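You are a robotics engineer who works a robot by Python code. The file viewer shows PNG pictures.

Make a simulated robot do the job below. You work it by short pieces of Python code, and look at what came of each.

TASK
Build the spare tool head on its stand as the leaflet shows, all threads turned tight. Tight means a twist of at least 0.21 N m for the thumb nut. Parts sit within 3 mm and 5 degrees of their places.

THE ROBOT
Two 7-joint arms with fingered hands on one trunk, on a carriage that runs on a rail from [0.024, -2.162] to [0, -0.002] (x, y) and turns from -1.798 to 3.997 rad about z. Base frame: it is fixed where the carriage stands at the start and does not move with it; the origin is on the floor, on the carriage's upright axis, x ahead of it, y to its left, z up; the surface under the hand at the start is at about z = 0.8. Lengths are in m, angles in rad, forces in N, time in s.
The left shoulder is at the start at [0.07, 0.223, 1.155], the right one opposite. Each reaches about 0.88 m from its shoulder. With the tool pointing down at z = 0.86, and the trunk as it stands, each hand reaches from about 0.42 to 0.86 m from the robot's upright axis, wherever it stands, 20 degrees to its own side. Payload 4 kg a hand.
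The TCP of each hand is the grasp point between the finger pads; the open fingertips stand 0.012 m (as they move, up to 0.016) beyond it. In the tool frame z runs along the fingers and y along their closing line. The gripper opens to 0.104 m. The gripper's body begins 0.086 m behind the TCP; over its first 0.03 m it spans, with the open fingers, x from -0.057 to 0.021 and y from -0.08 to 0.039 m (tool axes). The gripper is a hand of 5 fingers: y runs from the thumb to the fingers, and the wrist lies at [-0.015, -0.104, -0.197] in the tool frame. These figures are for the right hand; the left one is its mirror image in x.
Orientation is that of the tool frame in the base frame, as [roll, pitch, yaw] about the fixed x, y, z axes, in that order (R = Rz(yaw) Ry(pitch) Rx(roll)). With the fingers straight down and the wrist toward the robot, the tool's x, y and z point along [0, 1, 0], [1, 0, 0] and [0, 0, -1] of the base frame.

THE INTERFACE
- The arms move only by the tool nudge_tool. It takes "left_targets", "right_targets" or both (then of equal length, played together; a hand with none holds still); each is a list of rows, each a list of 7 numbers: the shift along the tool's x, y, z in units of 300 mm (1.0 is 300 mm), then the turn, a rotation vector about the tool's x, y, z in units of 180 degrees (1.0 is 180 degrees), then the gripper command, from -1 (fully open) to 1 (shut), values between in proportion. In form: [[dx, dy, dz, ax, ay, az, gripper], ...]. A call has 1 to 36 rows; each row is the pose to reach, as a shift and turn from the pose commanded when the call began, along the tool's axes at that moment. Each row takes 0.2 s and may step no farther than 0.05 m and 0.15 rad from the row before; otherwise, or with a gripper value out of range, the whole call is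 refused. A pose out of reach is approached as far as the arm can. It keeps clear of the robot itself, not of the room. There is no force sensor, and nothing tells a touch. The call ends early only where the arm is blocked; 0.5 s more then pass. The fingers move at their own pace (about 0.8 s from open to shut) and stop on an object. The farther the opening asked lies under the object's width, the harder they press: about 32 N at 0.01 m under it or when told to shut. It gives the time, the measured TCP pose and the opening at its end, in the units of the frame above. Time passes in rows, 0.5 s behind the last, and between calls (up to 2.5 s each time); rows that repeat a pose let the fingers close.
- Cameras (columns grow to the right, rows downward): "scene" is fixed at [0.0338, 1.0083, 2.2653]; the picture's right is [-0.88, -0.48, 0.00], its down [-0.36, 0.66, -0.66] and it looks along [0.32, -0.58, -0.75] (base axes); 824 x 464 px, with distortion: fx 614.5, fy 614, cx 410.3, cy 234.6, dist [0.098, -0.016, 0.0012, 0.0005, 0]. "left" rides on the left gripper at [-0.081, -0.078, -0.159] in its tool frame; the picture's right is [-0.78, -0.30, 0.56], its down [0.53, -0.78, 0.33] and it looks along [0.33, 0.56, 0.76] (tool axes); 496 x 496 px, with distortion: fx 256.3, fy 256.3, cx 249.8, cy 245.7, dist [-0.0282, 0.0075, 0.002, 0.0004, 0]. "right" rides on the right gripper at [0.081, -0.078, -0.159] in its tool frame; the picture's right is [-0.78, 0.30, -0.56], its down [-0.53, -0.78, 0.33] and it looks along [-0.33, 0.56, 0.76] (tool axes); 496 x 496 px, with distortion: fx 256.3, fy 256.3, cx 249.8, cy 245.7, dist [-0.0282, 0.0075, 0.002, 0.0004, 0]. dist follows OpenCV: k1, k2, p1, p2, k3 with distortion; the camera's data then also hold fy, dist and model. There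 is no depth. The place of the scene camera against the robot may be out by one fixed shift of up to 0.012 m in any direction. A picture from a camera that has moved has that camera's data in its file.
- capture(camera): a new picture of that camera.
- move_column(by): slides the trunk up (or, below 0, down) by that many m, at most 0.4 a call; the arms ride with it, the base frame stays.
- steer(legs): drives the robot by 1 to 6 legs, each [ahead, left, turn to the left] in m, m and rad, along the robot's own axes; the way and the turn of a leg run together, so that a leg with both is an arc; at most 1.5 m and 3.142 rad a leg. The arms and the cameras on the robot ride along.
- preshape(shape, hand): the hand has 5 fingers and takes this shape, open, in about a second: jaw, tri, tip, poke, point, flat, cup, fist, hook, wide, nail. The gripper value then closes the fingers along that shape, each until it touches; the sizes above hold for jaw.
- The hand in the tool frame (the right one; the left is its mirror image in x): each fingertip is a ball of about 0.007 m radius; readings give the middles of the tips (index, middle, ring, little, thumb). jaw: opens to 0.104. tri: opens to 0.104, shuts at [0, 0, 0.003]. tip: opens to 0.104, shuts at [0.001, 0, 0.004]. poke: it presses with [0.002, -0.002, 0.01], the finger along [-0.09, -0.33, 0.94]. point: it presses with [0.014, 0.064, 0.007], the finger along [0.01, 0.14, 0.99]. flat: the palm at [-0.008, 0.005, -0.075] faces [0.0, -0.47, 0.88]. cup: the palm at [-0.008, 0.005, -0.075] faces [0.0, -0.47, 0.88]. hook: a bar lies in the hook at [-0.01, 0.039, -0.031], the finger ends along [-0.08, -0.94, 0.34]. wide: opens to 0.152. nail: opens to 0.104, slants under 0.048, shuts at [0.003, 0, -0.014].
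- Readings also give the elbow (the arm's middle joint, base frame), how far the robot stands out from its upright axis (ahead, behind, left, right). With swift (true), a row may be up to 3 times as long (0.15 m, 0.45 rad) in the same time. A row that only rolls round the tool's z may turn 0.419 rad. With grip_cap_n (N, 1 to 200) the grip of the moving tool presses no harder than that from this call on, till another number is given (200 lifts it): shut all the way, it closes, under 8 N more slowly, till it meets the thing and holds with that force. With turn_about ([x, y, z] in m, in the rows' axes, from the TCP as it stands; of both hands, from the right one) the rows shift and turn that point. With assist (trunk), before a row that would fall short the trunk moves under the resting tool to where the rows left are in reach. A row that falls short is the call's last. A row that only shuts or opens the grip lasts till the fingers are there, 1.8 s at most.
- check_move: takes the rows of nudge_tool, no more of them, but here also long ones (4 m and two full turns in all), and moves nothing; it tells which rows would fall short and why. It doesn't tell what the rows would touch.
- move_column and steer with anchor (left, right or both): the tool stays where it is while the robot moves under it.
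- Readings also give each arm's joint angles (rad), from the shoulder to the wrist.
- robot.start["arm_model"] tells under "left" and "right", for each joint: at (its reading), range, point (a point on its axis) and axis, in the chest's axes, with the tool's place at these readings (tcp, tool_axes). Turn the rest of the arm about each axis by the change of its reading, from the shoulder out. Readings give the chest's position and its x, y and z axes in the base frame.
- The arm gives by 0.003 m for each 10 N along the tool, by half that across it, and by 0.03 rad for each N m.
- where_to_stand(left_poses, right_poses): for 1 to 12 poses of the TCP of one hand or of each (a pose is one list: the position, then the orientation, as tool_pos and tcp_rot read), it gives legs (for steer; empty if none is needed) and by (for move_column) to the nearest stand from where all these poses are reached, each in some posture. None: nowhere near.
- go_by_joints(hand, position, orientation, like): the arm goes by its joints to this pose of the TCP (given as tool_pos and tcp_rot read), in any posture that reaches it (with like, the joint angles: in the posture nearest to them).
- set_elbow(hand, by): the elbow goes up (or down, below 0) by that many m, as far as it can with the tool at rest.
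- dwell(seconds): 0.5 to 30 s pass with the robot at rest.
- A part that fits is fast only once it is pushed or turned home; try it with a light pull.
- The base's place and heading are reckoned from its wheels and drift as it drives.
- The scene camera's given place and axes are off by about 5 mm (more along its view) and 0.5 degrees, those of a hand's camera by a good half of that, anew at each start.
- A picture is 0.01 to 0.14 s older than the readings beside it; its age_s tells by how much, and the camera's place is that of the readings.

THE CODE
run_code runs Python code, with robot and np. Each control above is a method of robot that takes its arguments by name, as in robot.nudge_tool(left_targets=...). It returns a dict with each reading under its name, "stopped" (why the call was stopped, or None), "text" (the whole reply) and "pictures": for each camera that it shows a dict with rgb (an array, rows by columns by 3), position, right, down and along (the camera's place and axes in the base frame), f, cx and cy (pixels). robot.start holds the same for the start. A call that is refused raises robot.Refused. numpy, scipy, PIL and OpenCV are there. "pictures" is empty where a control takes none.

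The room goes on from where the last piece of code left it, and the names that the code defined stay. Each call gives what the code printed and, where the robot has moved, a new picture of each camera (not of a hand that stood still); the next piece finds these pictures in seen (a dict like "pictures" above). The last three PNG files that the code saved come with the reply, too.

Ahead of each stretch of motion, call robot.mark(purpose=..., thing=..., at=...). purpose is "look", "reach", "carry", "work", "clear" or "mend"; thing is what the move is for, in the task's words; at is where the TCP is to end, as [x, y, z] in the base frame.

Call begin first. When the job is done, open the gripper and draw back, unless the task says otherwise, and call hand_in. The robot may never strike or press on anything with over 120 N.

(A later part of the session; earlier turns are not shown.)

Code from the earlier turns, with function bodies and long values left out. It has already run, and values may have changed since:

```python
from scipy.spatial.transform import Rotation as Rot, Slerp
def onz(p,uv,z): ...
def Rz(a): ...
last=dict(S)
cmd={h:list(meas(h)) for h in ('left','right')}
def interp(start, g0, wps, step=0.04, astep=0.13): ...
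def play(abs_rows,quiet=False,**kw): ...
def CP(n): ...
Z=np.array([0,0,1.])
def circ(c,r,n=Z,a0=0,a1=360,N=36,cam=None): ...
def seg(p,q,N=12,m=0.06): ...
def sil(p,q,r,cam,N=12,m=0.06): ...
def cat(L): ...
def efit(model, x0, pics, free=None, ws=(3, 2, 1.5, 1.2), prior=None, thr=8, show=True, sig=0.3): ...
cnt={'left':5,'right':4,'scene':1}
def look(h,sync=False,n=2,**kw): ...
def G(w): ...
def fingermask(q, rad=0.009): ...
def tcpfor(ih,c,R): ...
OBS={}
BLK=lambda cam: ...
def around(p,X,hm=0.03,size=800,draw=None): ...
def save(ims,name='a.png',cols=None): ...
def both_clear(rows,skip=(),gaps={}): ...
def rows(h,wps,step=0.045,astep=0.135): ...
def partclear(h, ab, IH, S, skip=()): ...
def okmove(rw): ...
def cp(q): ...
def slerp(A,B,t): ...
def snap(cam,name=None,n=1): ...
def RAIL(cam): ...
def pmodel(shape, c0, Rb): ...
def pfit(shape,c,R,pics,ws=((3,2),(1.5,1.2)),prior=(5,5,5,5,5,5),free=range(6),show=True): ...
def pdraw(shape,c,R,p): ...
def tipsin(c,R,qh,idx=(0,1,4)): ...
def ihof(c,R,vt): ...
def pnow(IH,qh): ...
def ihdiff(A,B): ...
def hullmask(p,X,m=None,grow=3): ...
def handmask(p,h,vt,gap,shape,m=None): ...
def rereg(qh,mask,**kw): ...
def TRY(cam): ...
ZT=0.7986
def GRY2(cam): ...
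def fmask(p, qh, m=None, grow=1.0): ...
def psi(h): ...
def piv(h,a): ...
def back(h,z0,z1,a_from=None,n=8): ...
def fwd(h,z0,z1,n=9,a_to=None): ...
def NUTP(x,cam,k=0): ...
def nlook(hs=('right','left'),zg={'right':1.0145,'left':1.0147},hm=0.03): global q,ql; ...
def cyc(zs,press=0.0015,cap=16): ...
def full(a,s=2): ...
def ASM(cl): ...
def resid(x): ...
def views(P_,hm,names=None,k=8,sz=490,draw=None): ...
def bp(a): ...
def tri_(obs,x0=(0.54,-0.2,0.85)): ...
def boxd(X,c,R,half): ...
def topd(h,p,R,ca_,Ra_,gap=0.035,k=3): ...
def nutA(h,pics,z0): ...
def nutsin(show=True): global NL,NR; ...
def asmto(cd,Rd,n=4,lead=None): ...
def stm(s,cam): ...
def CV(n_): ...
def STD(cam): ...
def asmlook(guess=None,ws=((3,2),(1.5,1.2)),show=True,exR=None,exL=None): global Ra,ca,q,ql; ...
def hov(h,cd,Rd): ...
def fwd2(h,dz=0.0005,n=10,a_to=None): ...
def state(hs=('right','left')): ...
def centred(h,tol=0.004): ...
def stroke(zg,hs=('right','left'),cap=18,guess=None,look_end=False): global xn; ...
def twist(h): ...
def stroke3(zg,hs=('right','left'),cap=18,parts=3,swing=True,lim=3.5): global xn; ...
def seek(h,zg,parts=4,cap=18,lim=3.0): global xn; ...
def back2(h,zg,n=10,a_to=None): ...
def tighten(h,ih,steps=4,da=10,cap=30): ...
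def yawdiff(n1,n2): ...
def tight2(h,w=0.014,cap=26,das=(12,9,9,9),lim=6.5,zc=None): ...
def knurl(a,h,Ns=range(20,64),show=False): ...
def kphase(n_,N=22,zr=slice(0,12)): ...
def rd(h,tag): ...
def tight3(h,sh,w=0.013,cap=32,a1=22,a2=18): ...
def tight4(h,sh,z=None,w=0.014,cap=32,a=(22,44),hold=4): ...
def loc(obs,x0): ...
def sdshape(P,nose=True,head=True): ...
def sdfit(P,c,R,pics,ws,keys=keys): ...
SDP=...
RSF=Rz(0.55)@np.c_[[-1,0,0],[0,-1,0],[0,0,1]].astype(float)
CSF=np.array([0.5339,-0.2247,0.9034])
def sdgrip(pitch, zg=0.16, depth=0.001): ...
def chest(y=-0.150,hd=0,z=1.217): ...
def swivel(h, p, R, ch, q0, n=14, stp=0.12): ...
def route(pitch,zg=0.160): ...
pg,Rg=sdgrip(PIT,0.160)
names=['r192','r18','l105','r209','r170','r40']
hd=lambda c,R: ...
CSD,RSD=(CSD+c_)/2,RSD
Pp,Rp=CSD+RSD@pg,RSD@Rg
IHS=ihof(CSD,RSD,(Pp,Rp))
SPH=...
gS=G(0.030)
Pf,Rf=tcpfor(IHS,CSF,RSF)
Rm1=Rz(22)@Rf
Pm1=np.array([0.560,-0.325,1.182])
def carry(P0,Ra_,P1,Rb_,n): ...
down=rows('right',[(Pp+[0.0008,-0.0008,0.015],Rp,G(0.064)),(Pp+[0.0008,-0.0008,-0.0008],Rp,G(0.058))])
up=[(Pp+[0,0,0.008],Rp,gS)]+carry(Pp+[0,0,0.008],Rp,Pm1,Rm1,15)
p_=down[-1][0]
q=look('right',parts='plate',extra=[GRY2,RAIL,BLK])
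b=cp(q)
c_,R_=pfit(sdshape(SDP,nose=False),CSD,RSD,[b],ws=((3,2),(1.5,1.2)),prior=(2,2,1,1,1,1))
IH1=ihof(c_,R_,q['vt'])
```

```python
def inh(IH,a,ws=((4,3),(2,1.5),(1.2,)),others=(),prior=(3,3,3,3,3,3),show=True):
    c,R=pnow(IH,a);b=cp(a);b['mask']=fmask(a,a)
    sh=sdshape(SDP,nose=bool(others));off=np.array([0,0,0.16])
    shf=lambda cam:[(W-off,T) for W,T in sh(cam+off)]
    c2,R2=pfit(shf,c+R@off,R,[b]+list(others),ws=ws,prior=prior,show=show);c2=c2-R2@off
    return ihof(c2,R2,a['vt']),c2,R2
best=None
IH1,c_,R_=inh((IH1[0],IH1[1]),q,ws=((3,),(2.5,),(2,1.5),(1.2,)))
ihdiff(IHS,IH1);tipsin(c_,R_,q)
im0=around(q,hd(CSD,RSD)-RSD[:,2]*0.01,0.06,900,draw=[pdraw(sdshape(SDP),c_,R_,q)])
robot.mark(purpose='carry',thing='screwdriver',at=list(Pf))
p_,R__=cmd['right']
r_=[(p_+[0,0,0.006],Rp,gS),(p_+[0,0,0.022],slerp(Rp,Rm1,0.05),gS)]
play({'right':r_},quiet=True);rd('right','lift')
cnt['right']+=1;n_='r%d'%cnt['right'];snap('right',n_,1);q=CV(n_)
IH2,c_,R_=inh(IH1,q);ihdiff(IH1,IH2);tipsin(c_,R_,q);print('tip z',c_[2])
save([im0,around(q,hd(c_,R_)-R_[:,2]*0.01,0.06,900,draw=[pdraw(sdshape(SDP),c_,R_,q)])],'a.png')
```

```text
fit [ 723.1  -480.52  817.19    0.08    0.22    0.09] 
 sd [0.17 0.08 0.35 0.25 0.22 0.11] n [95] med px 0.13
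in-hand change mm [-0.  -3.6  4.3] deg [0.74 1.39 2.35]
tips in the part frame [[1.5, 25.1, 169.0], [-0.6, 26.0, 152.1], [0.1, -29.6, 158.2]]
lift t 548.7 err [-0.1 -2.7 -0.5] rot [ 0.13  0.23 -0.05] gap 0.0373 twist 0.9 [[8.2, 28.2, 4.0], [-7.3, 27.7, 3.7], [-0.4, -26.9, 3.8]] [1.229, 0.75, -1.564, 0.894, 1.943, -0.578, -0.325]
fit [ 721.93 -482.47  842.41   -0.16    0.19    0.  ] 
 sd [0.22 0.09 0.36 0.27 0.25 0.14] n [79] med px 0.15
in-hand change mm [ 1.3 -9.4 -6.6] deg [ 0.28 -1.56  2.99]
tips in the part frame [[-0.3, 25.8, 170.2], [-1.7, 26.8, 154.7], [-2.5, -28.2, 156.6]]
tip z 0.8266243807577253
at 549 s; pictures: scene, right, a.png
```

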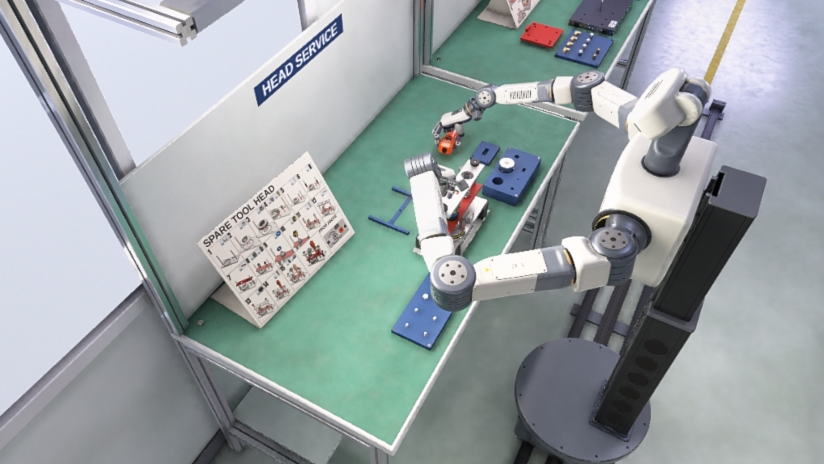

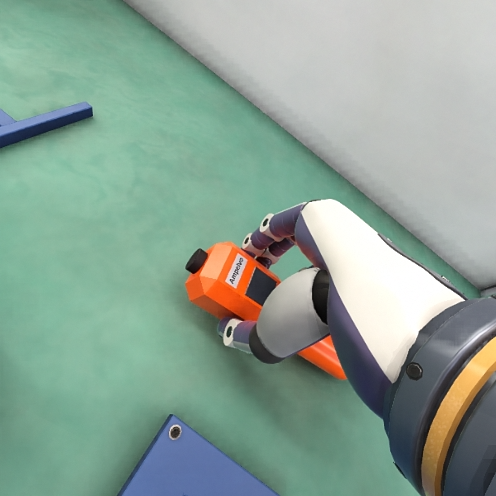

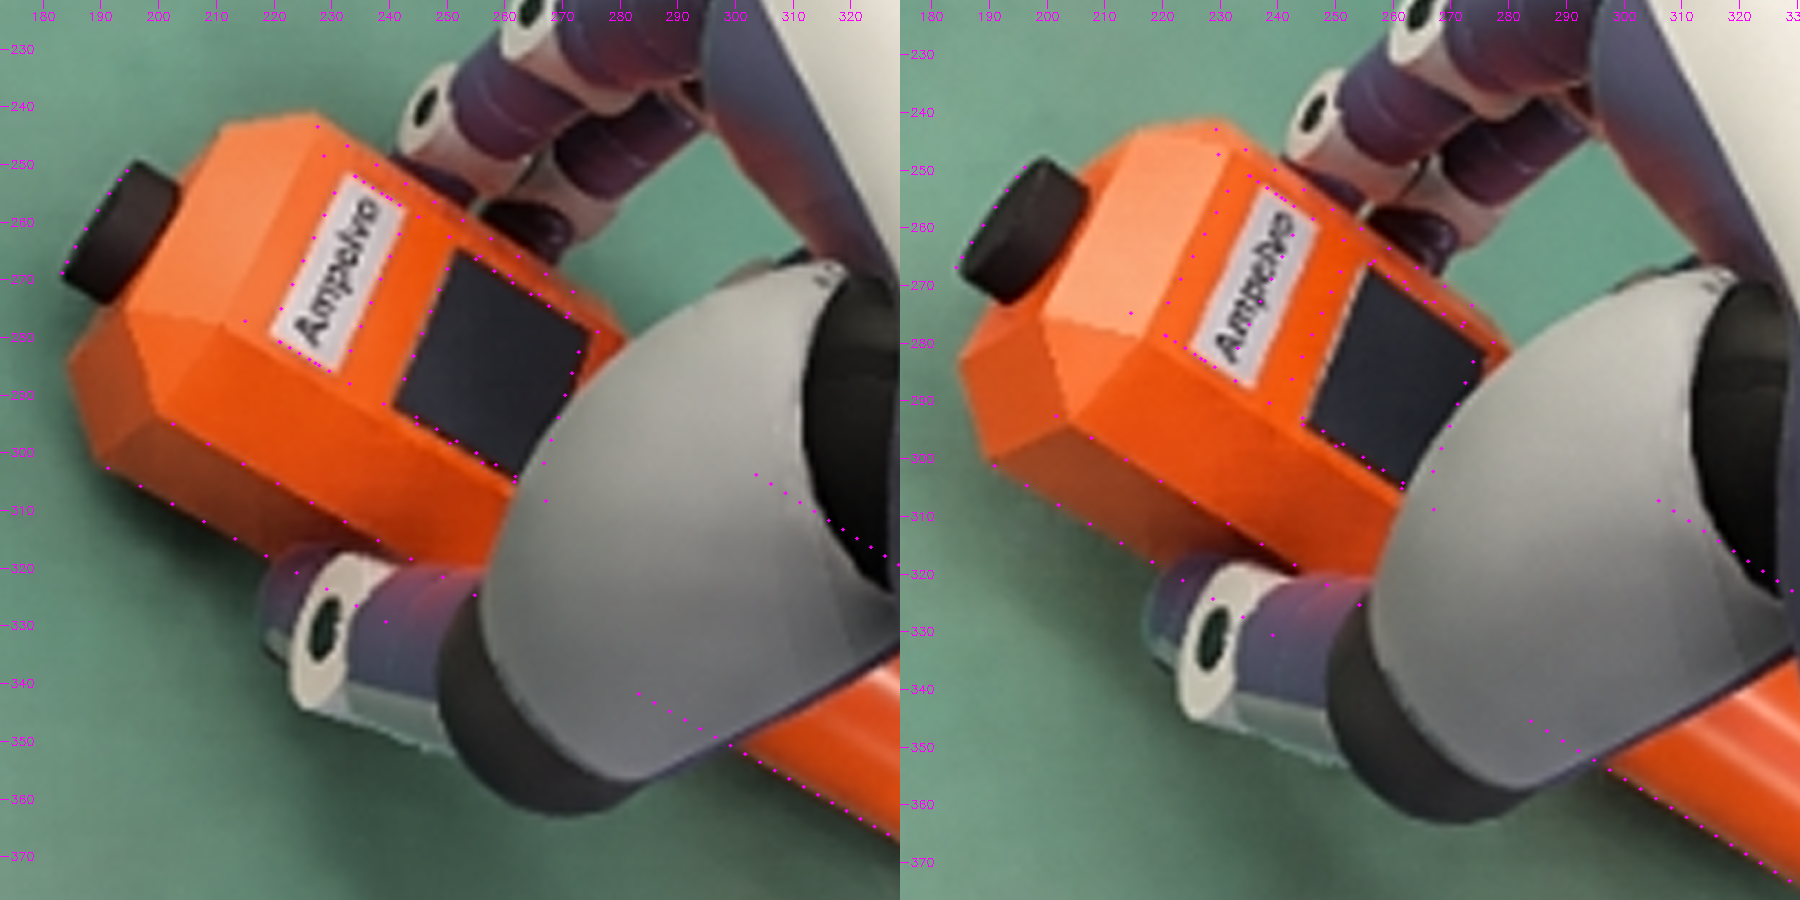

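```python
def orange(a,mask=None):
    b=cp(a);im=np.array(a['rgb']).astype(float);o=np.clip((im[...,0]-(im[...,1]*0.4+im[...,2]*0.6))*1.6,0,255)
    b['rgb']=np.dstack([o]*3).astype('uint8')
    for k in list(b):
        if k not in ('position','right','down','along','f','cx','cy','fy','dist','model','rgb','hand','tips','vt','name','cmd','tool'): del b[k]
    if mask is not None: b['mask']=mask
    return b
save([around(orange(CV(n_)),hd(c_,R_),0.08,900) for n_ in('r210','r212')],'a.png')
```

```text
at 549 s; pictures: a.png
```

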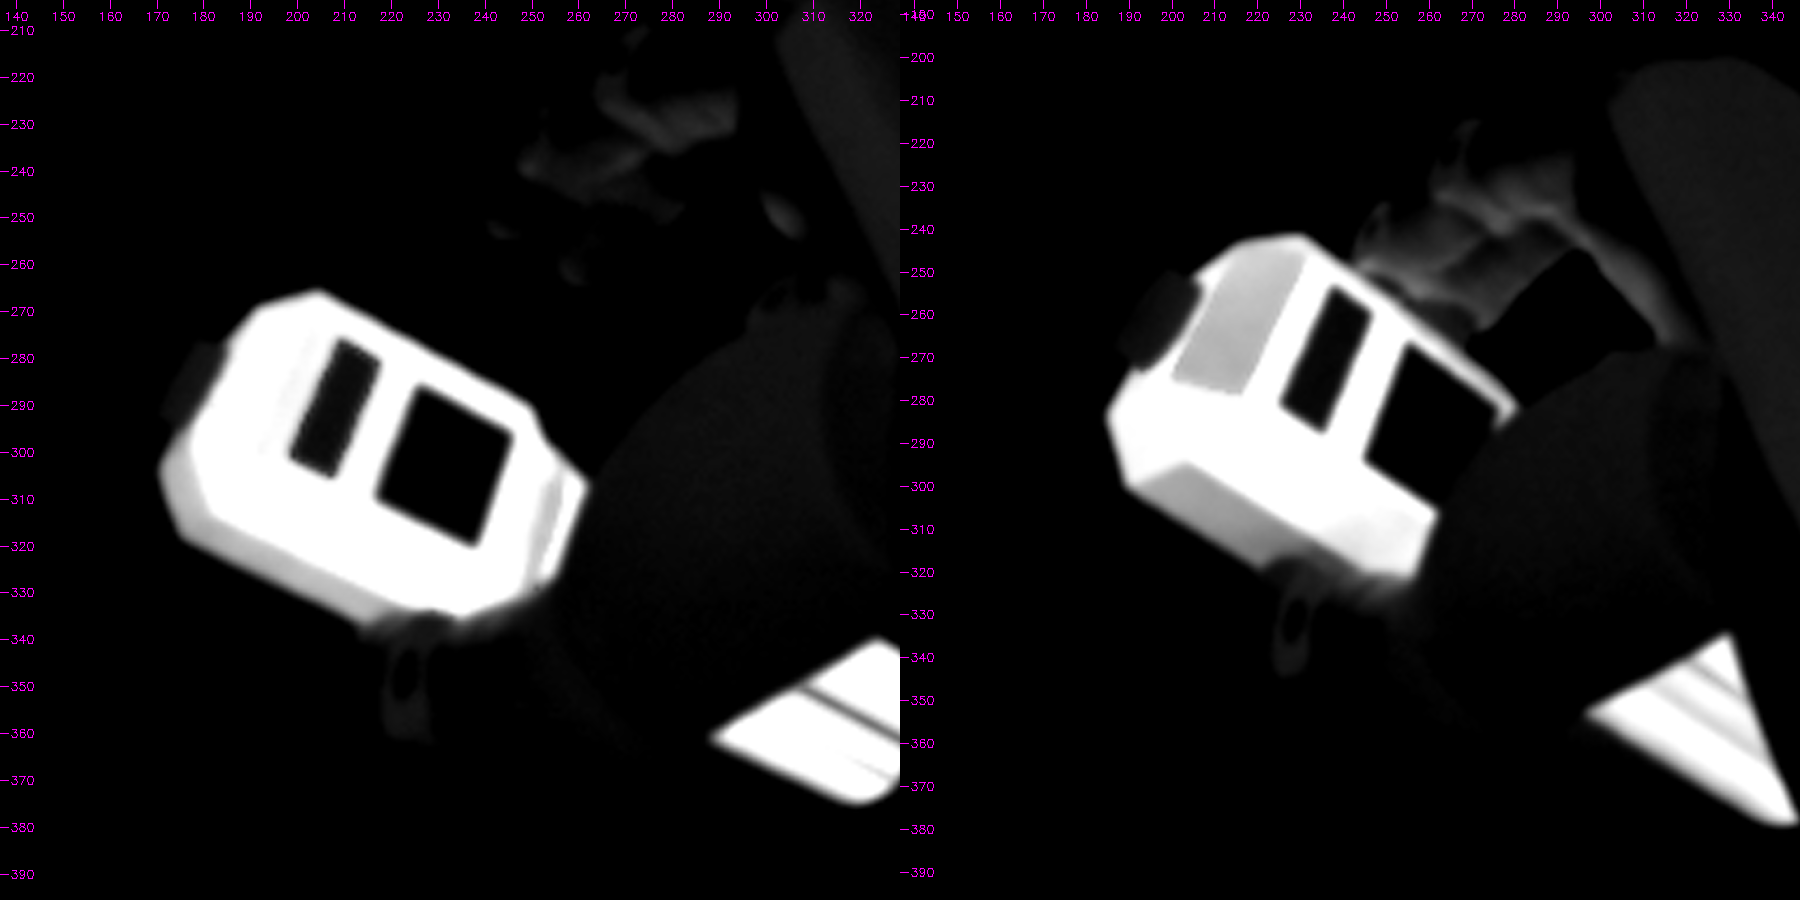

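```python
from scipy.spatial import ConvexHull
def polyedges(V):
    H=ConvexHull(V);E={}
    for f,eq in zip(H.simplices,H.equations):
        for i in range(3): E.setdefault(tuple(sorted((f[i],f[(i+1)%3]))),[]).append(eq)
    return [(k,v) for k,v in E.items() if v[0][:3]@v[1][:3]<0.9999]
def bevel(a,b,z0,z1,c):
    V=[]
    for sx in(1,-1):
        for sy in(1,-1):
            for zz,s in((z0,1),(z1,-1)): V+=[[sx*a,sy*(b-c),zz+s*c],[sx*(a-c),sy*b,zz+s*c],[sx*(a-c),sy*(b-c),zz]]
    return np.array(V)
VB0=bevel(0.022,0.022,0.131,0.204,0.0105);EB0=polyedges(VB0)
def sdshape2(P,nose=True,inner=True,head=True):
    P={k:v/1e3 for k,v in P.items()};z=lambda t:np.array([0,0,t]);V=bevel(P['hx'],P['hy'],P['zb'],P['zt'],P['ch'])
    def sh(cam):
        L=[]
        if nose:
            L+=sil(z(0.001),z(P['ln']*0.6),P['rn'],cam,6)
            L+=[circ(z(0),P['rn'],Z,a0=-70,a1=70,N=6,cam=cam)]
        L+=sil(z(P['ln']+0.006),z(0.113),P['rb'],cam,22)
        L+=[circ(z(P['ln']),P['rb'],Z,a0=-70,a1=70,N=12,cam=cam)]
        if not head: return L
        for (i,j),eq in EB0:
            if max(VB0[i,2],VB0[j,2])<0.15 or min(VB0[i,2],VB0[j,2])>0.2: continue
            v=[e[:3]@cam+e[3]>0 for e in eq];ln=np.linalg.norm(VB0[i]-VB0[j])
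            if v[0]!=v[1] or (inner and v[0]): L.append(seg(V[i],V[j],max(3,int(ln/0.004)),0.12))
        if cam[0]>0.035:
            a=P['hx']+0.0003
            for z0,z1,w in((P['dz0'],P['dz1'],P['dw']),(P['lz0'],P['lz1'],P['lw'])):
                Q=[[a,-w,z0],[a,w,z0],[a,w,z1],[a,-w,z1]]
                L+=[seg(Q[i],Q[(i+1)%4],7,0.15) for i in range(4)]
        return L
    return sh
def orange(a,mask=None):
    b=cp(a);im=np.array(a['rgb']).astype(np.float32);o=np.clip(im[...,0]-(im[...,1]*0.4+im[...,2]*0.6),-20,255)
    b['f32']=np.dstack([o,o,im.mean(2)*0.35]).astype(np.float32)
    if mask is not None: b['mask']=mask
    return b
SDP.update(zb=131,zt=204)
keys=['rn','ln','rb','hy','hx','ch','zt','dz0','dz1','dw','lz0','lz1','lw']
def sdfit(P,c,R,pics,ws):
    def model(x,cam,k=0):
        P2=dict(P);P2.update(zip(keys,x[6:]));return pmodel(sdshape2(P2),c,R)(x[:6],cam)
    x=efit(model,np.r_[c*1e3,0,0,0,[P[k] for k in keys]],pics,ws=ws,prior=[1]*6+[2]*len(keys),show=False)
    P=dict(P);P.update(zip(keys,x[6:].round(2)));return P,x[:3]/1e3,Rot.from_rotvec(np.radians(x[3:6])).as_matrix()@R
a210=CV('r210');pics=[orange(a210,fmask(a210,a210))]+[orange(CP(n_)) for n_ in ['r192','r18','l105','r209','r170']]
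c0_,R0_=CSD.copy(),RSD.copy()
for ws in((2,),(1.5,),(1.2,),(1.0,)): SDP,c0_,R0_=sdfit(SDP,c0_,R0_,pics,ws)
print({k:float(v) for k,v in SDP.items()},c0_*1e3,R0_.round(3))
def inh(IH,a,ws=((5,4),(3,2),(1.5,1.2)),others=(),prior=(4,4,4,5,5,5),show=True):
    c,R=pnow(IH,a);sh=sdshape2(SDP);off=np.array([0,0,0.16])
    shf=lambda cam:[(W-off,T) for W,T in sh(cam+off)]
    c2,R2=pfit(shf,c+R@off,R,[orange(a,fmask(a,a))]+list(others),ws=ws,prior=prior,show=show);c2=c2-R2@off
    return ihof(c2,R2,a['vt']),c2,R2
def ihrot(IH,rv):
    D=Rot.from_rotvec(np.radians(rv)).as_matrix();o=np.array([0,0,0.006]);return o+D@(IH[0]-o),D@IH[1]
ims=[around(a210,hd(c0_,R0_),0.06,650,draw=[pdraw(sdshape2(SDP),c0_,R0_,a210)])]
for n_,rv in(('r211',[-3,0,2]),('r212',[-3,7,2])):
    a=CV(n_);IH2,c_,R_=inh(ihrot(IHS,rv),a);ihdiff(IHS,IH2);tipsin(c_,R_,a);print('tip z',c_[2])
    ims.append(around(a,hd(c_,R_),0.06,650,draw=[pdraw(sdshape2(SDP),c_,R_,a)]))
save(ims,'a.png')
```

```text
{'rn': 6.15, 'ln': 39.38, 'rb': 16.97, 'zr': 108.0, 'hy': 22.83, 'hx': 22.74, 'ch': 10.92, 'z0': 143.0, 'z1': 192.0, 'ru': 8.17, 'L': 206.82, 'dz0': 148.31, 'dz1': 169.39, 'dw': 11.44, 'lz0': 176.85, 'lz1': 185.82, 'lw': 11.83, 'zb': 131.0, 'zt': 201.33} [ 770.1306 -632.5847  815.7764] [[-0.02   0.949 -0.315]
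 [-0.031  0.315  0.949]
 [ 0.999  0.029  0.023]]
fit [ 722.49 -480.39  818.5    -0.09    0.11    0.  ] 
 sd [0.17 0.18 0.31 0.4  0.21 0.17] n [118] med px 0.13
in-hand change mm [ 0.5 -4.8  2.6] deg [-1.4   1.21  2.4 ]
tips in the part frame [[-0.7, 25.6, 168.7], [-2.9, 26.5, 151.8], [-0.1, -29.0, 157.7]]
tip z 0.8098404746905278
fit [ 722.33 -482.91  841.43   -0.12    0.06   -0.01] 
 sd [0.18 0.1  0.3  0.17 0.18 0.1 ] n [120] med px 0.2
in-hand change mm [-0.8 -6.5 15.8] deg [-1.13  5.97  2.89]
tips in the part frame [[-1.4, 26.0, 169.7], [-1.1, 26.3, 154.2], [-0.3, -28.6, 158.3]]
tip z 0.8088576760933084
at 549 s; pictures: a.png
```

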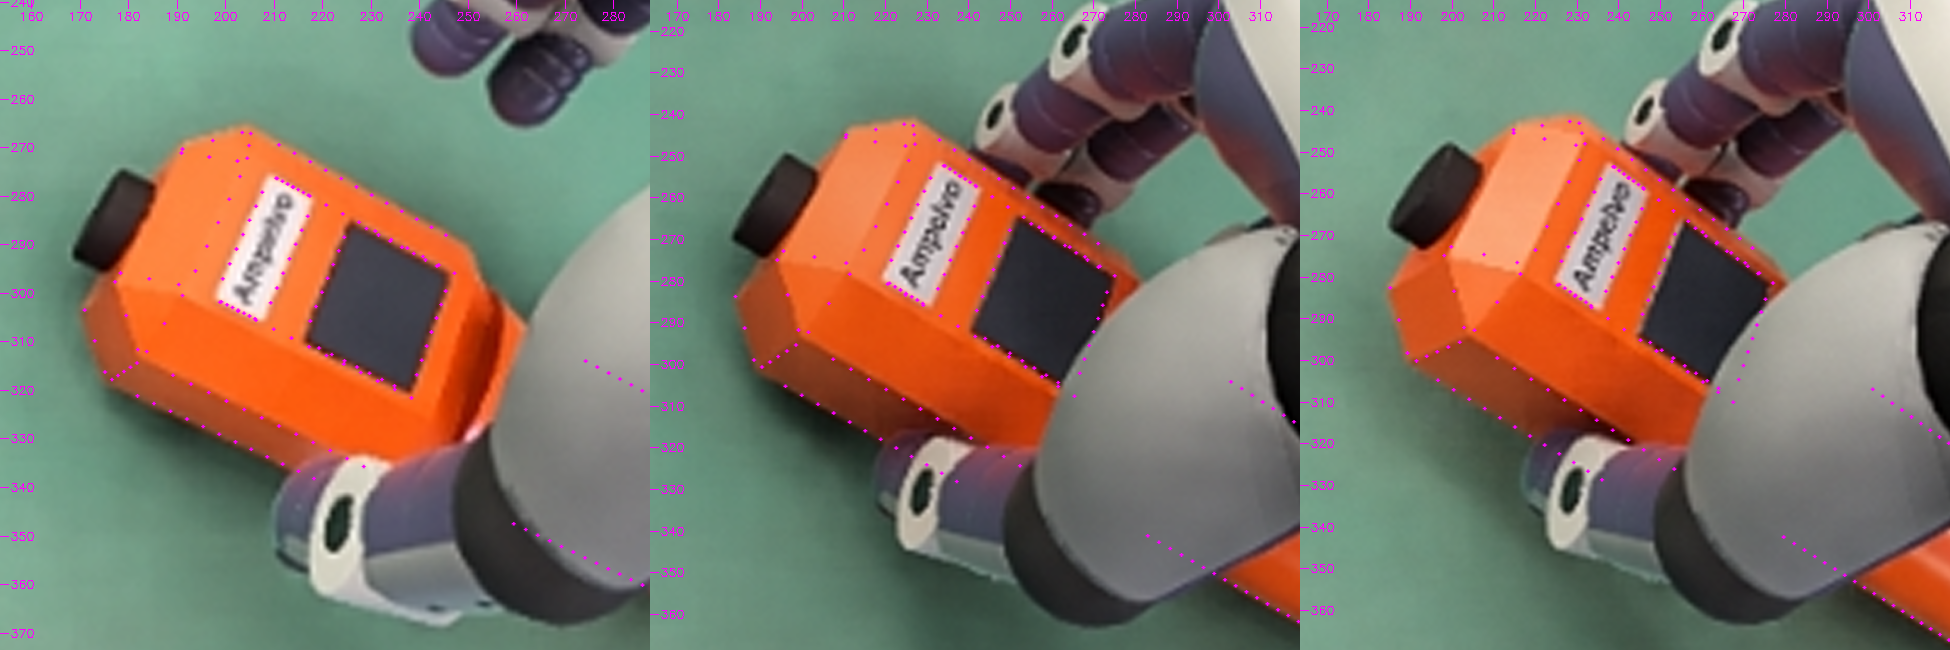

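```python
SDP['rn']=7.3
print('holder plate corners',[(onz(CV(n_),np.array(u_,float),0.809)*1e3).round() for n_,u_ in(('r210',(158,402)),('r210',(254,486)),('r18',(268,173)),('l105',(345,113)),('l105',(324,163)))],OBS['changer'])
def lowest(c,R):
    s=np.sqrt(1-R[2,2]**2);return min(c[2]-0.0075*s,c[2]+0.036*R[2,2]-0.017*s)
P0,Ra_=cmd['right'];Pf,Rf=tcpfor(IH2,CSF,RSF);Rm1=Rz(22)@Rf
n=15;up=[]
for i in range(1,n+1):
    t=i/n;R=slerp(Ra_,Rm1,t);c=R@IH2[0];z_=ZT+0.002-lowest(c,R@IH2[1])
    s=max(0,(t-0.5)/0.5);z_+=0.10*s**1.6
    up.append((np.r_[P0[:2]+np.array([0.0,0.012])*t+np.array([-0.06,0.06])*s**2.2,z_],R,gS))
print(np.degrees(Rot.from_matrix(Rm1@Ra_.T).magnitude())/n,max(np.linalg.norm(up[i+1][0]-up[i][0]) for i in range(len(up)-1)))
for p,R,g in up: print((p*1e3).round(),'tip',((p+R@IH2[0])*1e3).round(),'elev %.0f'%np.degrees(np.arcsin((R@IH2[1])[2,2])))
both_clear({'right':up},skip=('driver',));partclear('right',up,IH2,SPH,skip=('driver',));okmove({'right':up})
```

```text
holder plate corners [array([ 635., -492.,  809.]), array([ 638., -592.,  809.]), array([ 639., -495.,  809.]), array([ 639., -593.,  809.]), array([ 638., -496.,  809.])] ('c', array([ 0.4962, -0.4705]), 0.025, 0.84, np.float64(0.864716184413373))
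code396:4: RuntimeWarning: invalid value encountered in sqrt
  s=np.sqrt(1-R[2,2]**2);return min(c[2]-0.0075*s,c[2]+0.036*R[2,2]-0.017*s)
6.990712149720949 0.02805655019382387
[ 721. -482.  855.] tip [ 748. -632.  808.] elev 16
[ 721. -481.  867.] tip [ 739. -628.  808.] elev 21
[ 721. -480.  879.] tip [ 731. -623.  807.] elev 26
[ 721. -479.  890.] tip [ 724. -616.  807.] elev 30
[ 721. -478.  902.] tip [ 718. -607.  807.] elev 36
[ 721. -478.  912.] tip [ 713. -597.  806.] elev 41
[ 721. -477.  922.] tip [ 710. -586.  806.] elev 46
[ 721. -476.  933.] tip [ 707. -573.  807.] elev 51
[ 719. -473.  947.] tip [ 704. -558.  812.] elev 57
[ 716. -469.  964.] tip [ 700. -540.  821.] elev 62
[ 710. -462.  982.] tip [ 696. -520.  833.] elev 68
[ 702. -453. 1001.] tip [ 690. -496.  847.] elev 73
[ 691. -442. 1020.] tip [ 683. -470.  863.] elev 79
[ 677. -427. 1040.] tip [ 675. -442.  881.] elev 84
code396:12: RuntimeWarning: invalid value encountered in arcsin
  for p,R,g in up: print((p*1e3).round(),'tip',((p+R@IH2[0])*1e3).round(),'elev %.0f'%np.degrees(np.arcsin((R@IH2[1])[2,2])))
[ 661. -410.   nan] tip [ 665. -411.   nan] elev nan
numpy/linalg/_linalg.py:2431: RuntimeWarning: invalid value encountered in det
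  r = _umath_linalg.det(a, signature=signature)
Traceback (most recent call last):
  File "code396", line 13, in <module>
    both_clear({'right':up},skip=('driver',));partclear('right',up,IH2,SPH,skip=('driver',));okmove({'right':up})
    ~~~~~~~~~~^^^^^^^^^^^^^^^^^^^^^^^^^^^^^^^
  File "code91", line 12, in both_clear
    if h in rows: qs[h],e=ik(h,p,R,qs[h]);err[h]=max(err[h],round(e,4))
                          ~~^^^^^^^^^^^^^
  File "code7", line 19, in ik
    e=np.r_[p-a,0.3*Rot.from_matrix(R@b.T).as_rotvec()]
                    ~~~~~~~~~~~~~~~^^^^^^^
numpy.linalg.LinAlgError: SVD did not converge
at 549 s; pictures: none, as the robot has not moved
```

```python
up=up[:-1]+[(np.array([0.661,-0.410,1.066]),Rm1,gS)]
Rm2=Rz(14)@Rf
up+=interp([up[-1][0],Rm1],gS,[((0.635,-0.375,1.13),Rz(18)@Rf,gS),((0.600,-0.325,1.178),Rm2,gS)],0.04,0.13)
both_clear({'right':up},skip=('driver',));partclear('right',up,IH2,SPH,skip=('driver',))
if okmove({'right':up}):
    play({'right':up});rd('right','up')
    cnt['right']+=1;n_='r%d'%cnt['right'];snap('right',n_,2);q=CV(n_)
    IH3,c_,R_=inh(IH2,q);ihdiff(IH2,IH3);tipsin(c_,R_,q);print('tip',c_*1e3,R_.round(3))
    save([around(q,hd(c_,R_),0.07,900,draw=[pdraw(sdshape2(SDP),c_,R_,q)])],'a.png')
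```

```text
rows {'right': 19} [(33.1, 'right', 'table', 'thumb', 0), (80.6, 'right', 'grey', 'wrist', 14), (86.2, 'right', 'changer', 'wrist', 10), (98.4, 'right', 'postR', 'wrist', 15), (98.5, 'right', 'silR', 'wrist', 14), (103.6, 'right', 'block', 'wrist', 8), (114.4, 'right', 'ctrl', 'thumb', 6)] {'right': np.float64(0.0002)} {'right': [1.2, 0.7, -1.4, 2.2, 2.8, 1.8, -0.2]}
right part clearance [(2.5, 'table', 0), (55.0, 'grey', 18), (56.1, 'ctrl', 15), (58.5, 'battery', 15), (75.2, 'silR', 18)]
every row is in reach
right pos [ 0.5987 -0.3261  1.1783] err mm [-1.3 -1.1  0.3] rot err deg [-0.23 -0.12 -0.05] gap 0.0365 t 553.1
up t 553.1 err [-1.3 -1.1  0.3] rot [-0.23 -0.12 -0.05] gap 0.0365 twist -1.3 [[9.1, 26.8, 3.4], [-10.2, 27.0, 4.3], [0.7, -27.9, 2.6]] [1.056, 0.712, -1.223, 2.222, 2.747, 1.773, -0.279]
fit [ 600.92 -324.53 1178.34   -0.01    0.13    0.05] 
 sd [0.34 0.08 0.18 0.05 0.2  0.19] n [123] med px 0.19
in-hand change mm [-0.3 -0.2 -2.1] deg [-0.22 -0.72 -0.28]
tips in the part frame [[-0.9, 25.5, 170.7], [-2.0, 26.6, 151.5], [1.0, -28.7, 159.8]]
tip [ 599.3028 -326.2758 1018.354 ] [[-0.969  0.249  0.01 ]
 [-0.248 -0.969  0.011]
 [ 0.013  0.008  1.   ]]
at 553 s; pictures: scene, right, a.png
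```

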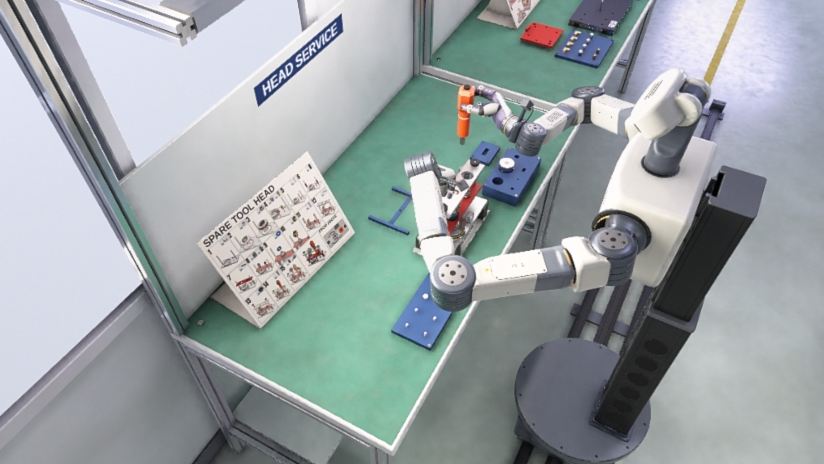

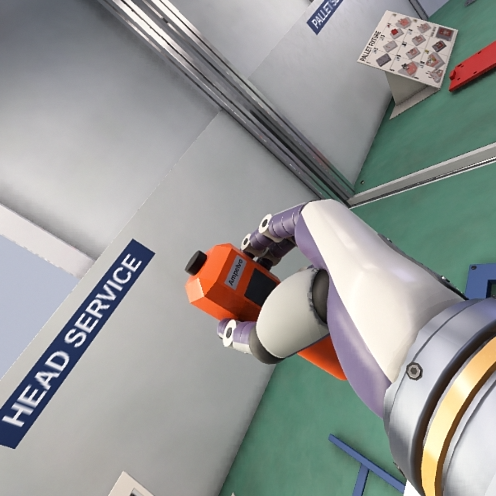

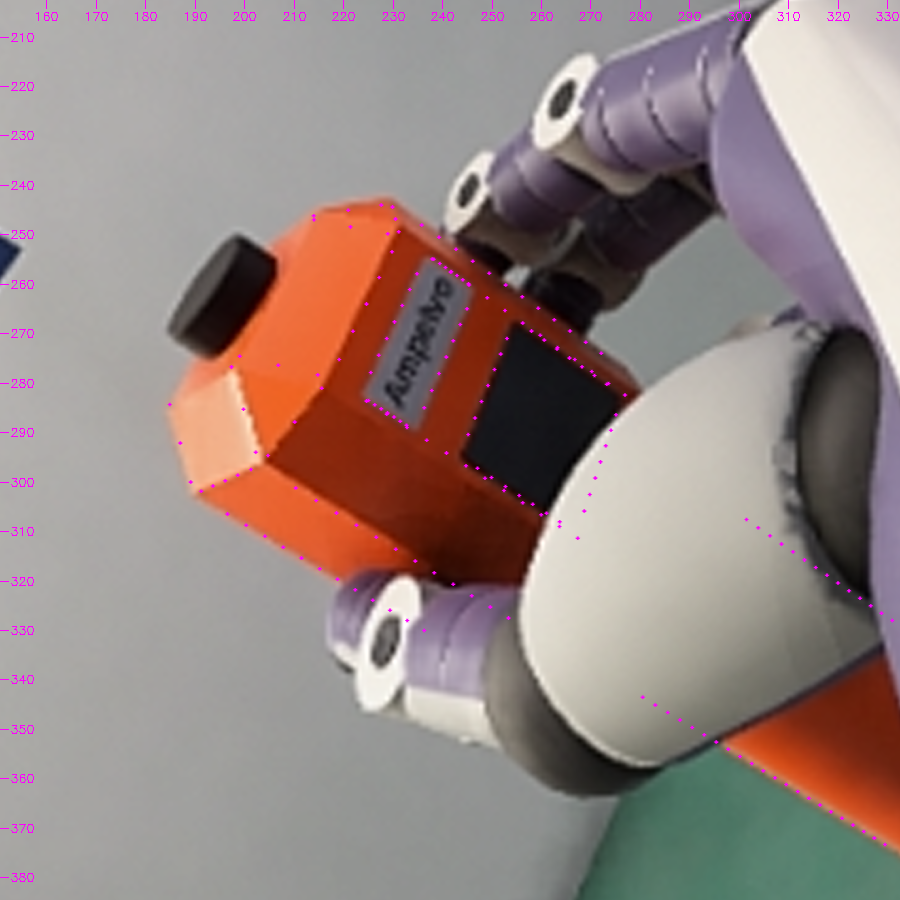

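```python
def leftpic(occl=()):
    cnt['left']+=1;n_='l%d'%cnt['left'];snap('left',n_,4);a=CV(n_)
    m=handmask(a,'right',q['vt'],last['right_finger_gap']+0.004,'tri',fingermask(cp(a))['mask'])
    m2=m.copy()
    for X_ in occl: m2=hullmask(a,X_,m2)
    a=rereg(a,m2,parts='plate',extra=[GRY2,RAIL,BLK,TRY],sr=0.1);return a,m
def sdpts(c,R): return np.array([c+R@[r_*np.cos(t),r_*np.sin(t),z_] for z_,r_ in((0,0.009),(0.035,0.019),(0.13,0.026),(0.207,0.026)) for t in np.arange(8)*np.pi/4])
ql,mL=leftpic([sdpts(c_,R_)])
save([around(ql,c_+R_[:,2]*0.05,0.1,950,draw=[pdraw(sdshape2(SDP),c_,R_,ql)]),full(ql)[:950]],'a.png')
Pf,Rf=tcpfor(IH3,CSF,RSF)
rr=rows('right',[(Pf+Z*0.118+[0.02,-0.03,0],Rz(4)@Rf,gS),(Pf+Z*0.103,Rf,gS),(Pf,Rf,gS)]);both_clear({'right':rr},skip=('driver',));okmove({'right':rr})
```

```text
l198 reg: leaf 1 edges 362 med px 0.3 d mm [-0.1  1.3  0.3] sd [0.15 0.14 0.15]
  vis tcp [ 533.1  -62.3 1037.3] vis-cmd [ 1.5  1.6 -2.7] [ 0.12  0.13 -0.23]
rows {'right': 6} [(21.3, 'right', 'grey', 'little', 5), (41.6, 'right', 'postR', 'little', 5), (44.9, 'right', 'silR', 'little', 5), (66.5, 'right', 'other index', 'thumb', 5), (105.2, 'right', 'block', 'forearm', 2), (114.2, 'right', 'table', 'forearm', 2)] {'right': np.float64(0.0002)} {'right': [0.5, 0.2, -1.1, 2.0, 2.0, 1.9, -0.5]}
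every row is in reach
at 553 s; pictures: scene, a.png
```

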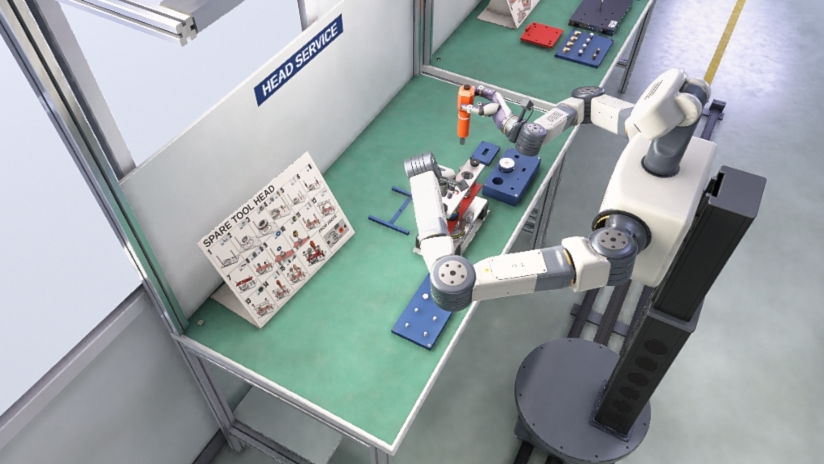

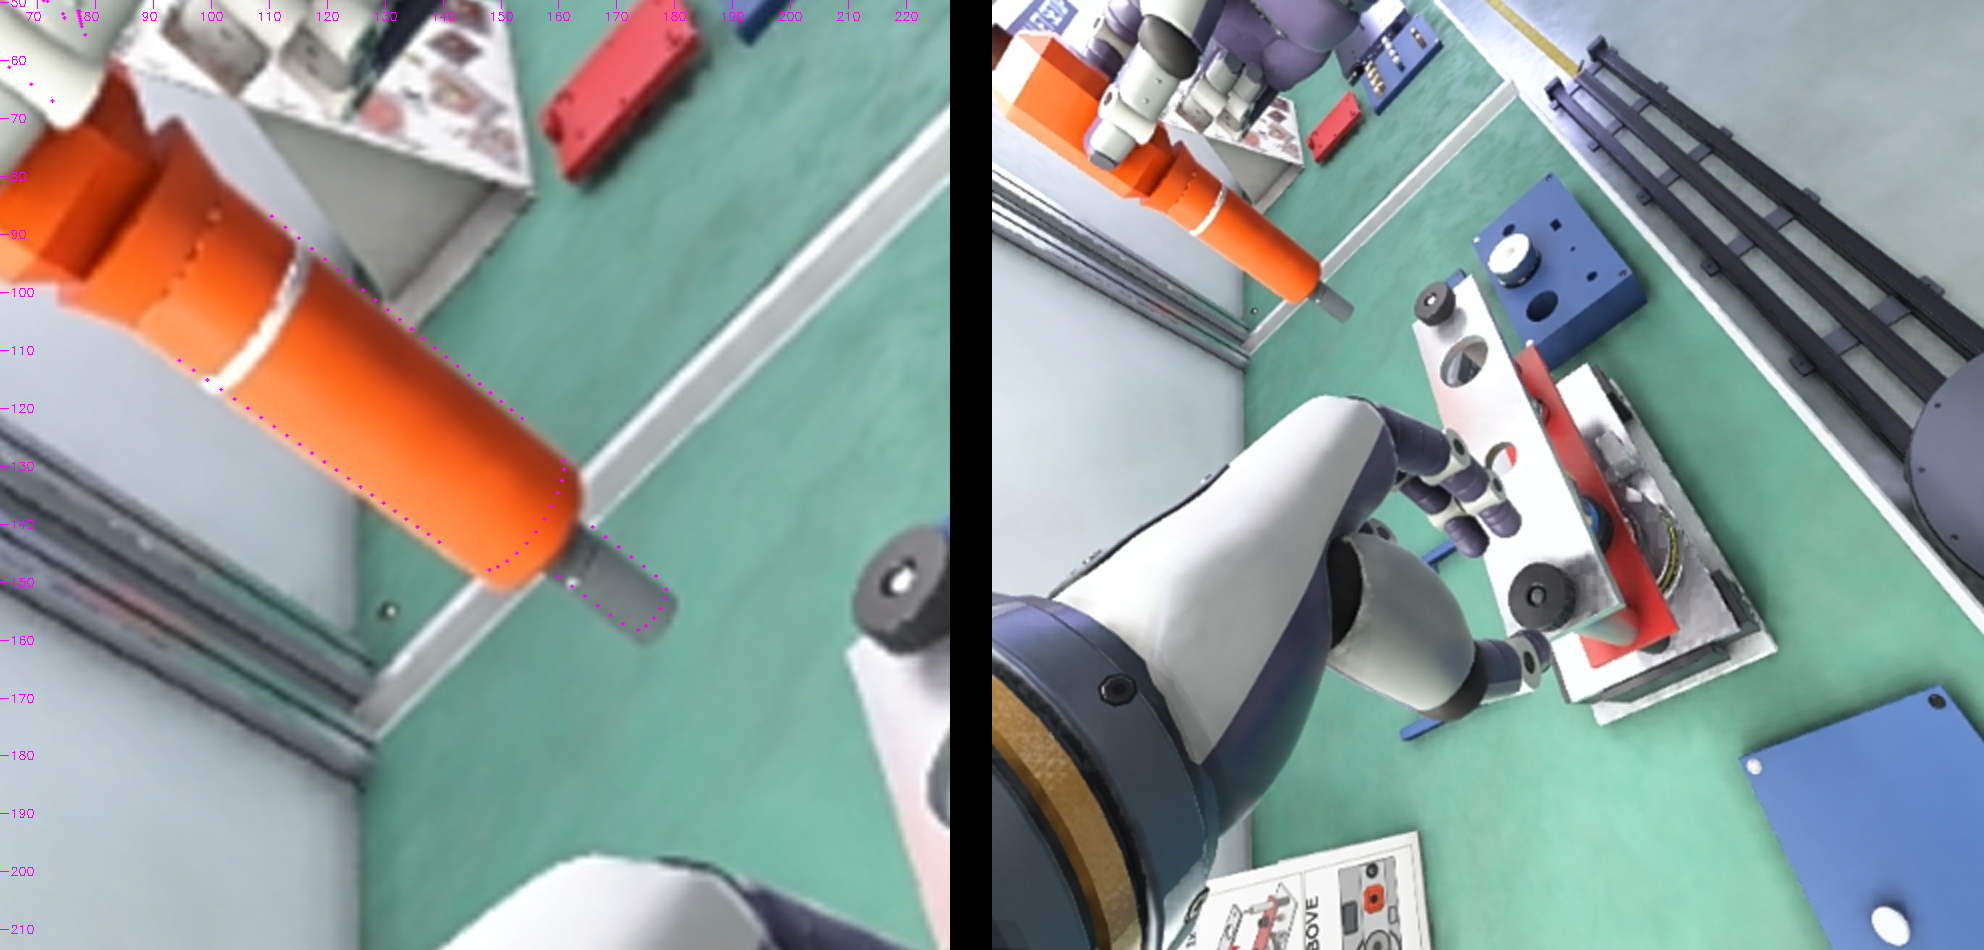

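```python
rr=rows('right',[(Pf+Z*0.118+[0.022,-0.032,0],Rz(4)@Rf,gS),(Pf+Z*0.114+[0.004,-0.006,0],Rz(1)@Rf,gS),(Pf+Z*0.106,Rf,gS)])
play({'right':rr});rd('right','pre')
def sdlook(IH,show=True,hm=0.075,zc=0.04):
    global q,ql,mL
    cnt['right']+=1;n_='r%d'%cnt['right'];snap('right',n_,3);q=CV(n_)
    IHn,c,R=inh(IH,q,ws=((3,2),(1.5,1.2)),show=False)
    ql,mL=leftpic([sdpts(c,R)])
    if show: save([around(ql,c+R[:,2]*zc,hm,950,draw=[pdraw(sdshape2(SDP),c,R,ql),(cat(GRY2(ql['position']))[0],(0,255,255))]),around(q,c+R[:,2]*0.12,0.12,950,draw=[pdraw(sdshape2(SDP),c,R,q)])],'a.png')
    return IHn,c,R
IH4,c_,R_=sdlook(IH3);ihdiff(IH3,IH4);print(c_*1e3,R_.round(3))
```

```text
right pos [ 0.5302 -0.2236  1.1688] err mm [-0.8  0.3 -0.9] rot err deg [-0.16  0.03 -0.05] gap 0.0365 t 554.4
pre t 554.4 err [-0.8  0.3 -0.9] rot [-0.16  0.03 -0.05] gap 0.0365 twist -1.3 [[9.1, 26.8, 3.4], [-10.2, 27.0, 4.3], [0.7, -27.9, 2.6]] [0.716, 0.099, -1.075, 2.087, 2.035, 2.0, -0.754]
l199 reg: leaf 1 edges 330 med px 0.24 d mm [-0.4  1.3  0.1] sd [0.14 0.14 0.16]
  vis tcp [ 532.9  -62.  1036.8] vis-cmd [ 1.2  1.9 -3.2] [ 0.09  0.04 -0.31]
in-hand change mm [-0.1  0.5  1.1] deg [ 0.08  0.34 -0.2 ]
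[ 533.8823 -225.208  1008.7116] [[-1.     0.013 -0.003]
 [-0.013 -1.     0.004]
 [-0.003  0.004  1.   ]]
at 554 s; pictures: scene, right, a.png
```

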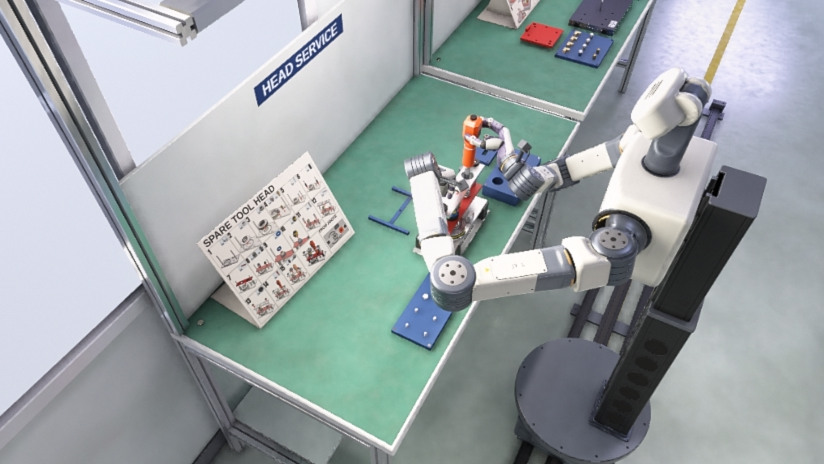

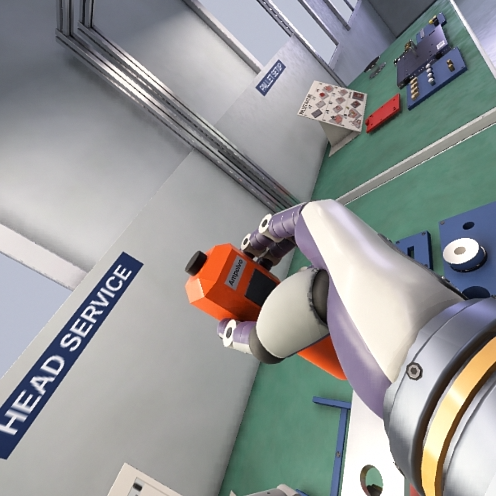

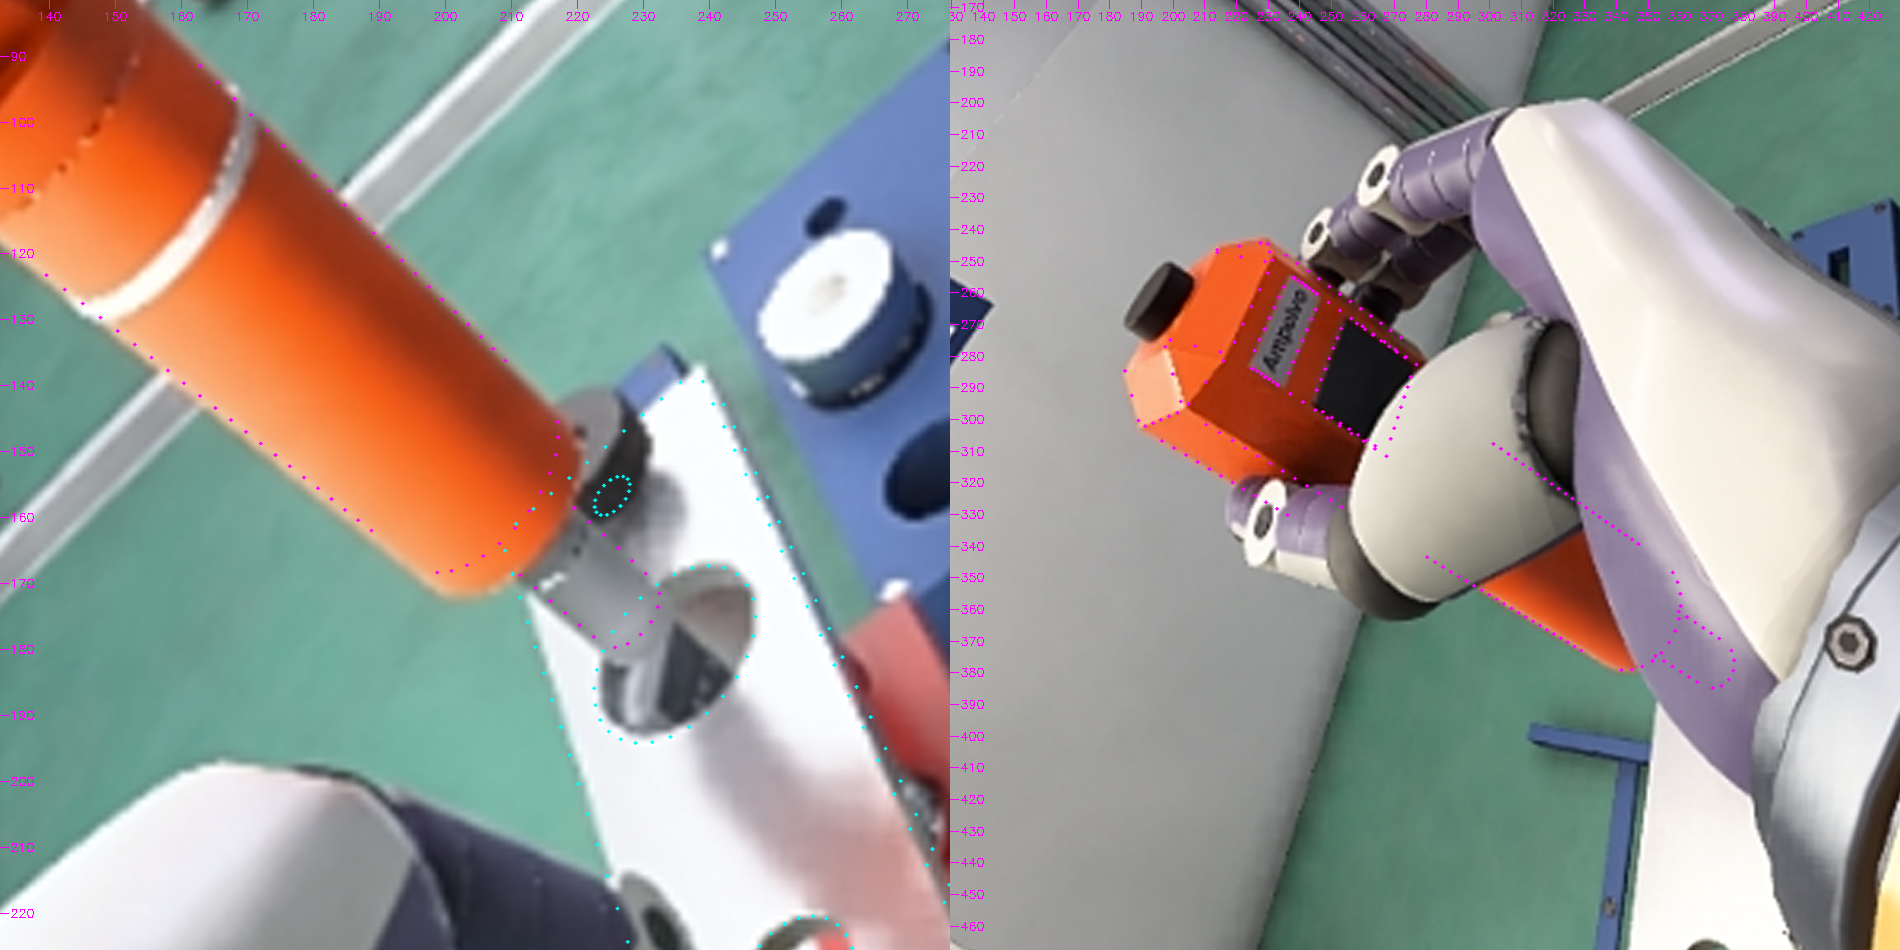

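```python
m=hullmask(q,sdpts(c_,R_),fingermask(cp(q))['mask']);m=handmask(q,'left',ql['vt'],0.04,'tri',m)
q=rereg(q,m,parts='plate',extra=[GRY2,RAIL,BLK],sr=0.08)
c_,R_=pnow(IH4,q);print('by right cam',c_*1e3,R_[:,2].round(4))
def holeshape(cam): return [circ(np.zeros(3),0.0187,Z,N=40)]
def sdjoint(c,R,free_dims=True):
    off=np.array([0,0,0.16])
    def model(x,cam,k=0):
        P2=dict(SDP);sh0=sdshape2(P2,nose=False)
        def sh(cl):
            z=lambda t:np.array([0,0,t]);L=sh0(cl+off);L=[(W-off,T) for i,(W,T) in enumerate(L) if i!=2]
            cl=cl+off;E=[circ(z(x[6]/1e3),0.0165,Z,a0=-55,a1=55,N=12,cam=cl)]
            if k==1: E+=sil(z(0.001),z(0.022),x[8]/1e3,cl,8)+[circ(z(x[7]/1e3),x[8]/1e3,Z,a0=-65,a1=65,N=8,cam=cl)]
            return L+[(W-off,T) for W,T in E]
        return pmodel(sh,c+R@off,R)(x[:6],cam)
    pics=[orange(q,fmask(q,q)),orange(ql,mL)];x=np.r_[(c+R@off)*1e3,0,0,0,SDE]
    x=efit(model,x,pics,ws=(3,2,1.5,1.2),prior=[3,3,3,2,2,2]+([2,2,0.5] if free_dims else [0.01]*3))
    R2=Rot.from_rotvec(np.radians(x[3:6])).as_matrix()@R
    return x[:3]/1e3-R2@off,R2,x[6:],lambda a,k:cat(model(x,a['position'],k))[0]
SDE=[35.5,-1.5,7.3]
c2,R2,E_,dr=sdjoint(c_,R_);print('joint',c2*1e3,'tilt',np.degrees(R2[:2,2]).round(2),'yaw',np.degrees(np.arctan2(-R2[1,0],-R2[0,0])).round(2),E_)
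b=cp(ql);b['mask']=hullmask(ql,sdpts(c2,R2)[:16],mL,1)
hc,_=pfit(holeshape,np.array([0.5339,-0.2247,0.9952]),np.eye(3),[b],free=(0,1),ws=((2,),(1.2,)));print('hole',hc*1e3)
save([around(ql,c2+R2[:,2]*0.07,0.11,990,draw=[dr(ql,1),(pdraw(holeshape,hc,np.eye(3),ql),(0,255,255))]),around(q,c2+R2[:,2]*0.05,0.17,990,draw=[dr(q,0),(cat(GRY2(q['position']))[0],(0,255,255))])],'a.png')
```

```text
r214 reg: leaf 0 edges 125 med px 0.17 d mm [-0.7  3.2 -1.4] sd [0.25 0.22 0.23]
  vis tcp [ 529.5 -221.1 1167.6] vis-cmd [-1.4  2.9 -2.1] [-0.   0.2  0. ]
by right cam [ 533.0073 -222.2766 1007.2466] [-0.0026  0.0035  1.    ]
fit [ 531.05 -221.13 1168.44   -0.44   -1.19   -0.56   34.74   -4.3     7.14] 
 sd [0.09 0.06 0.08 0.06 0.07 0.16 0.17 0.66 0.21] n [117, 90] med px 0.19
joint [ 534.7606 -222.9435 1008.4973] tilt [-1.33  0.65] yaw 0.09 [34.7374 -4.3026  7.1427]
fit [ 533.52 -225.7   995.2     0.      0.      0.  ] 
 sd [0.14 0.16 0.   0.   0.   0.  ] n [31] med px 0.24
hole [ 533.5213 -225.696   995.2   ]
at 554 s; pictures: a.png
```

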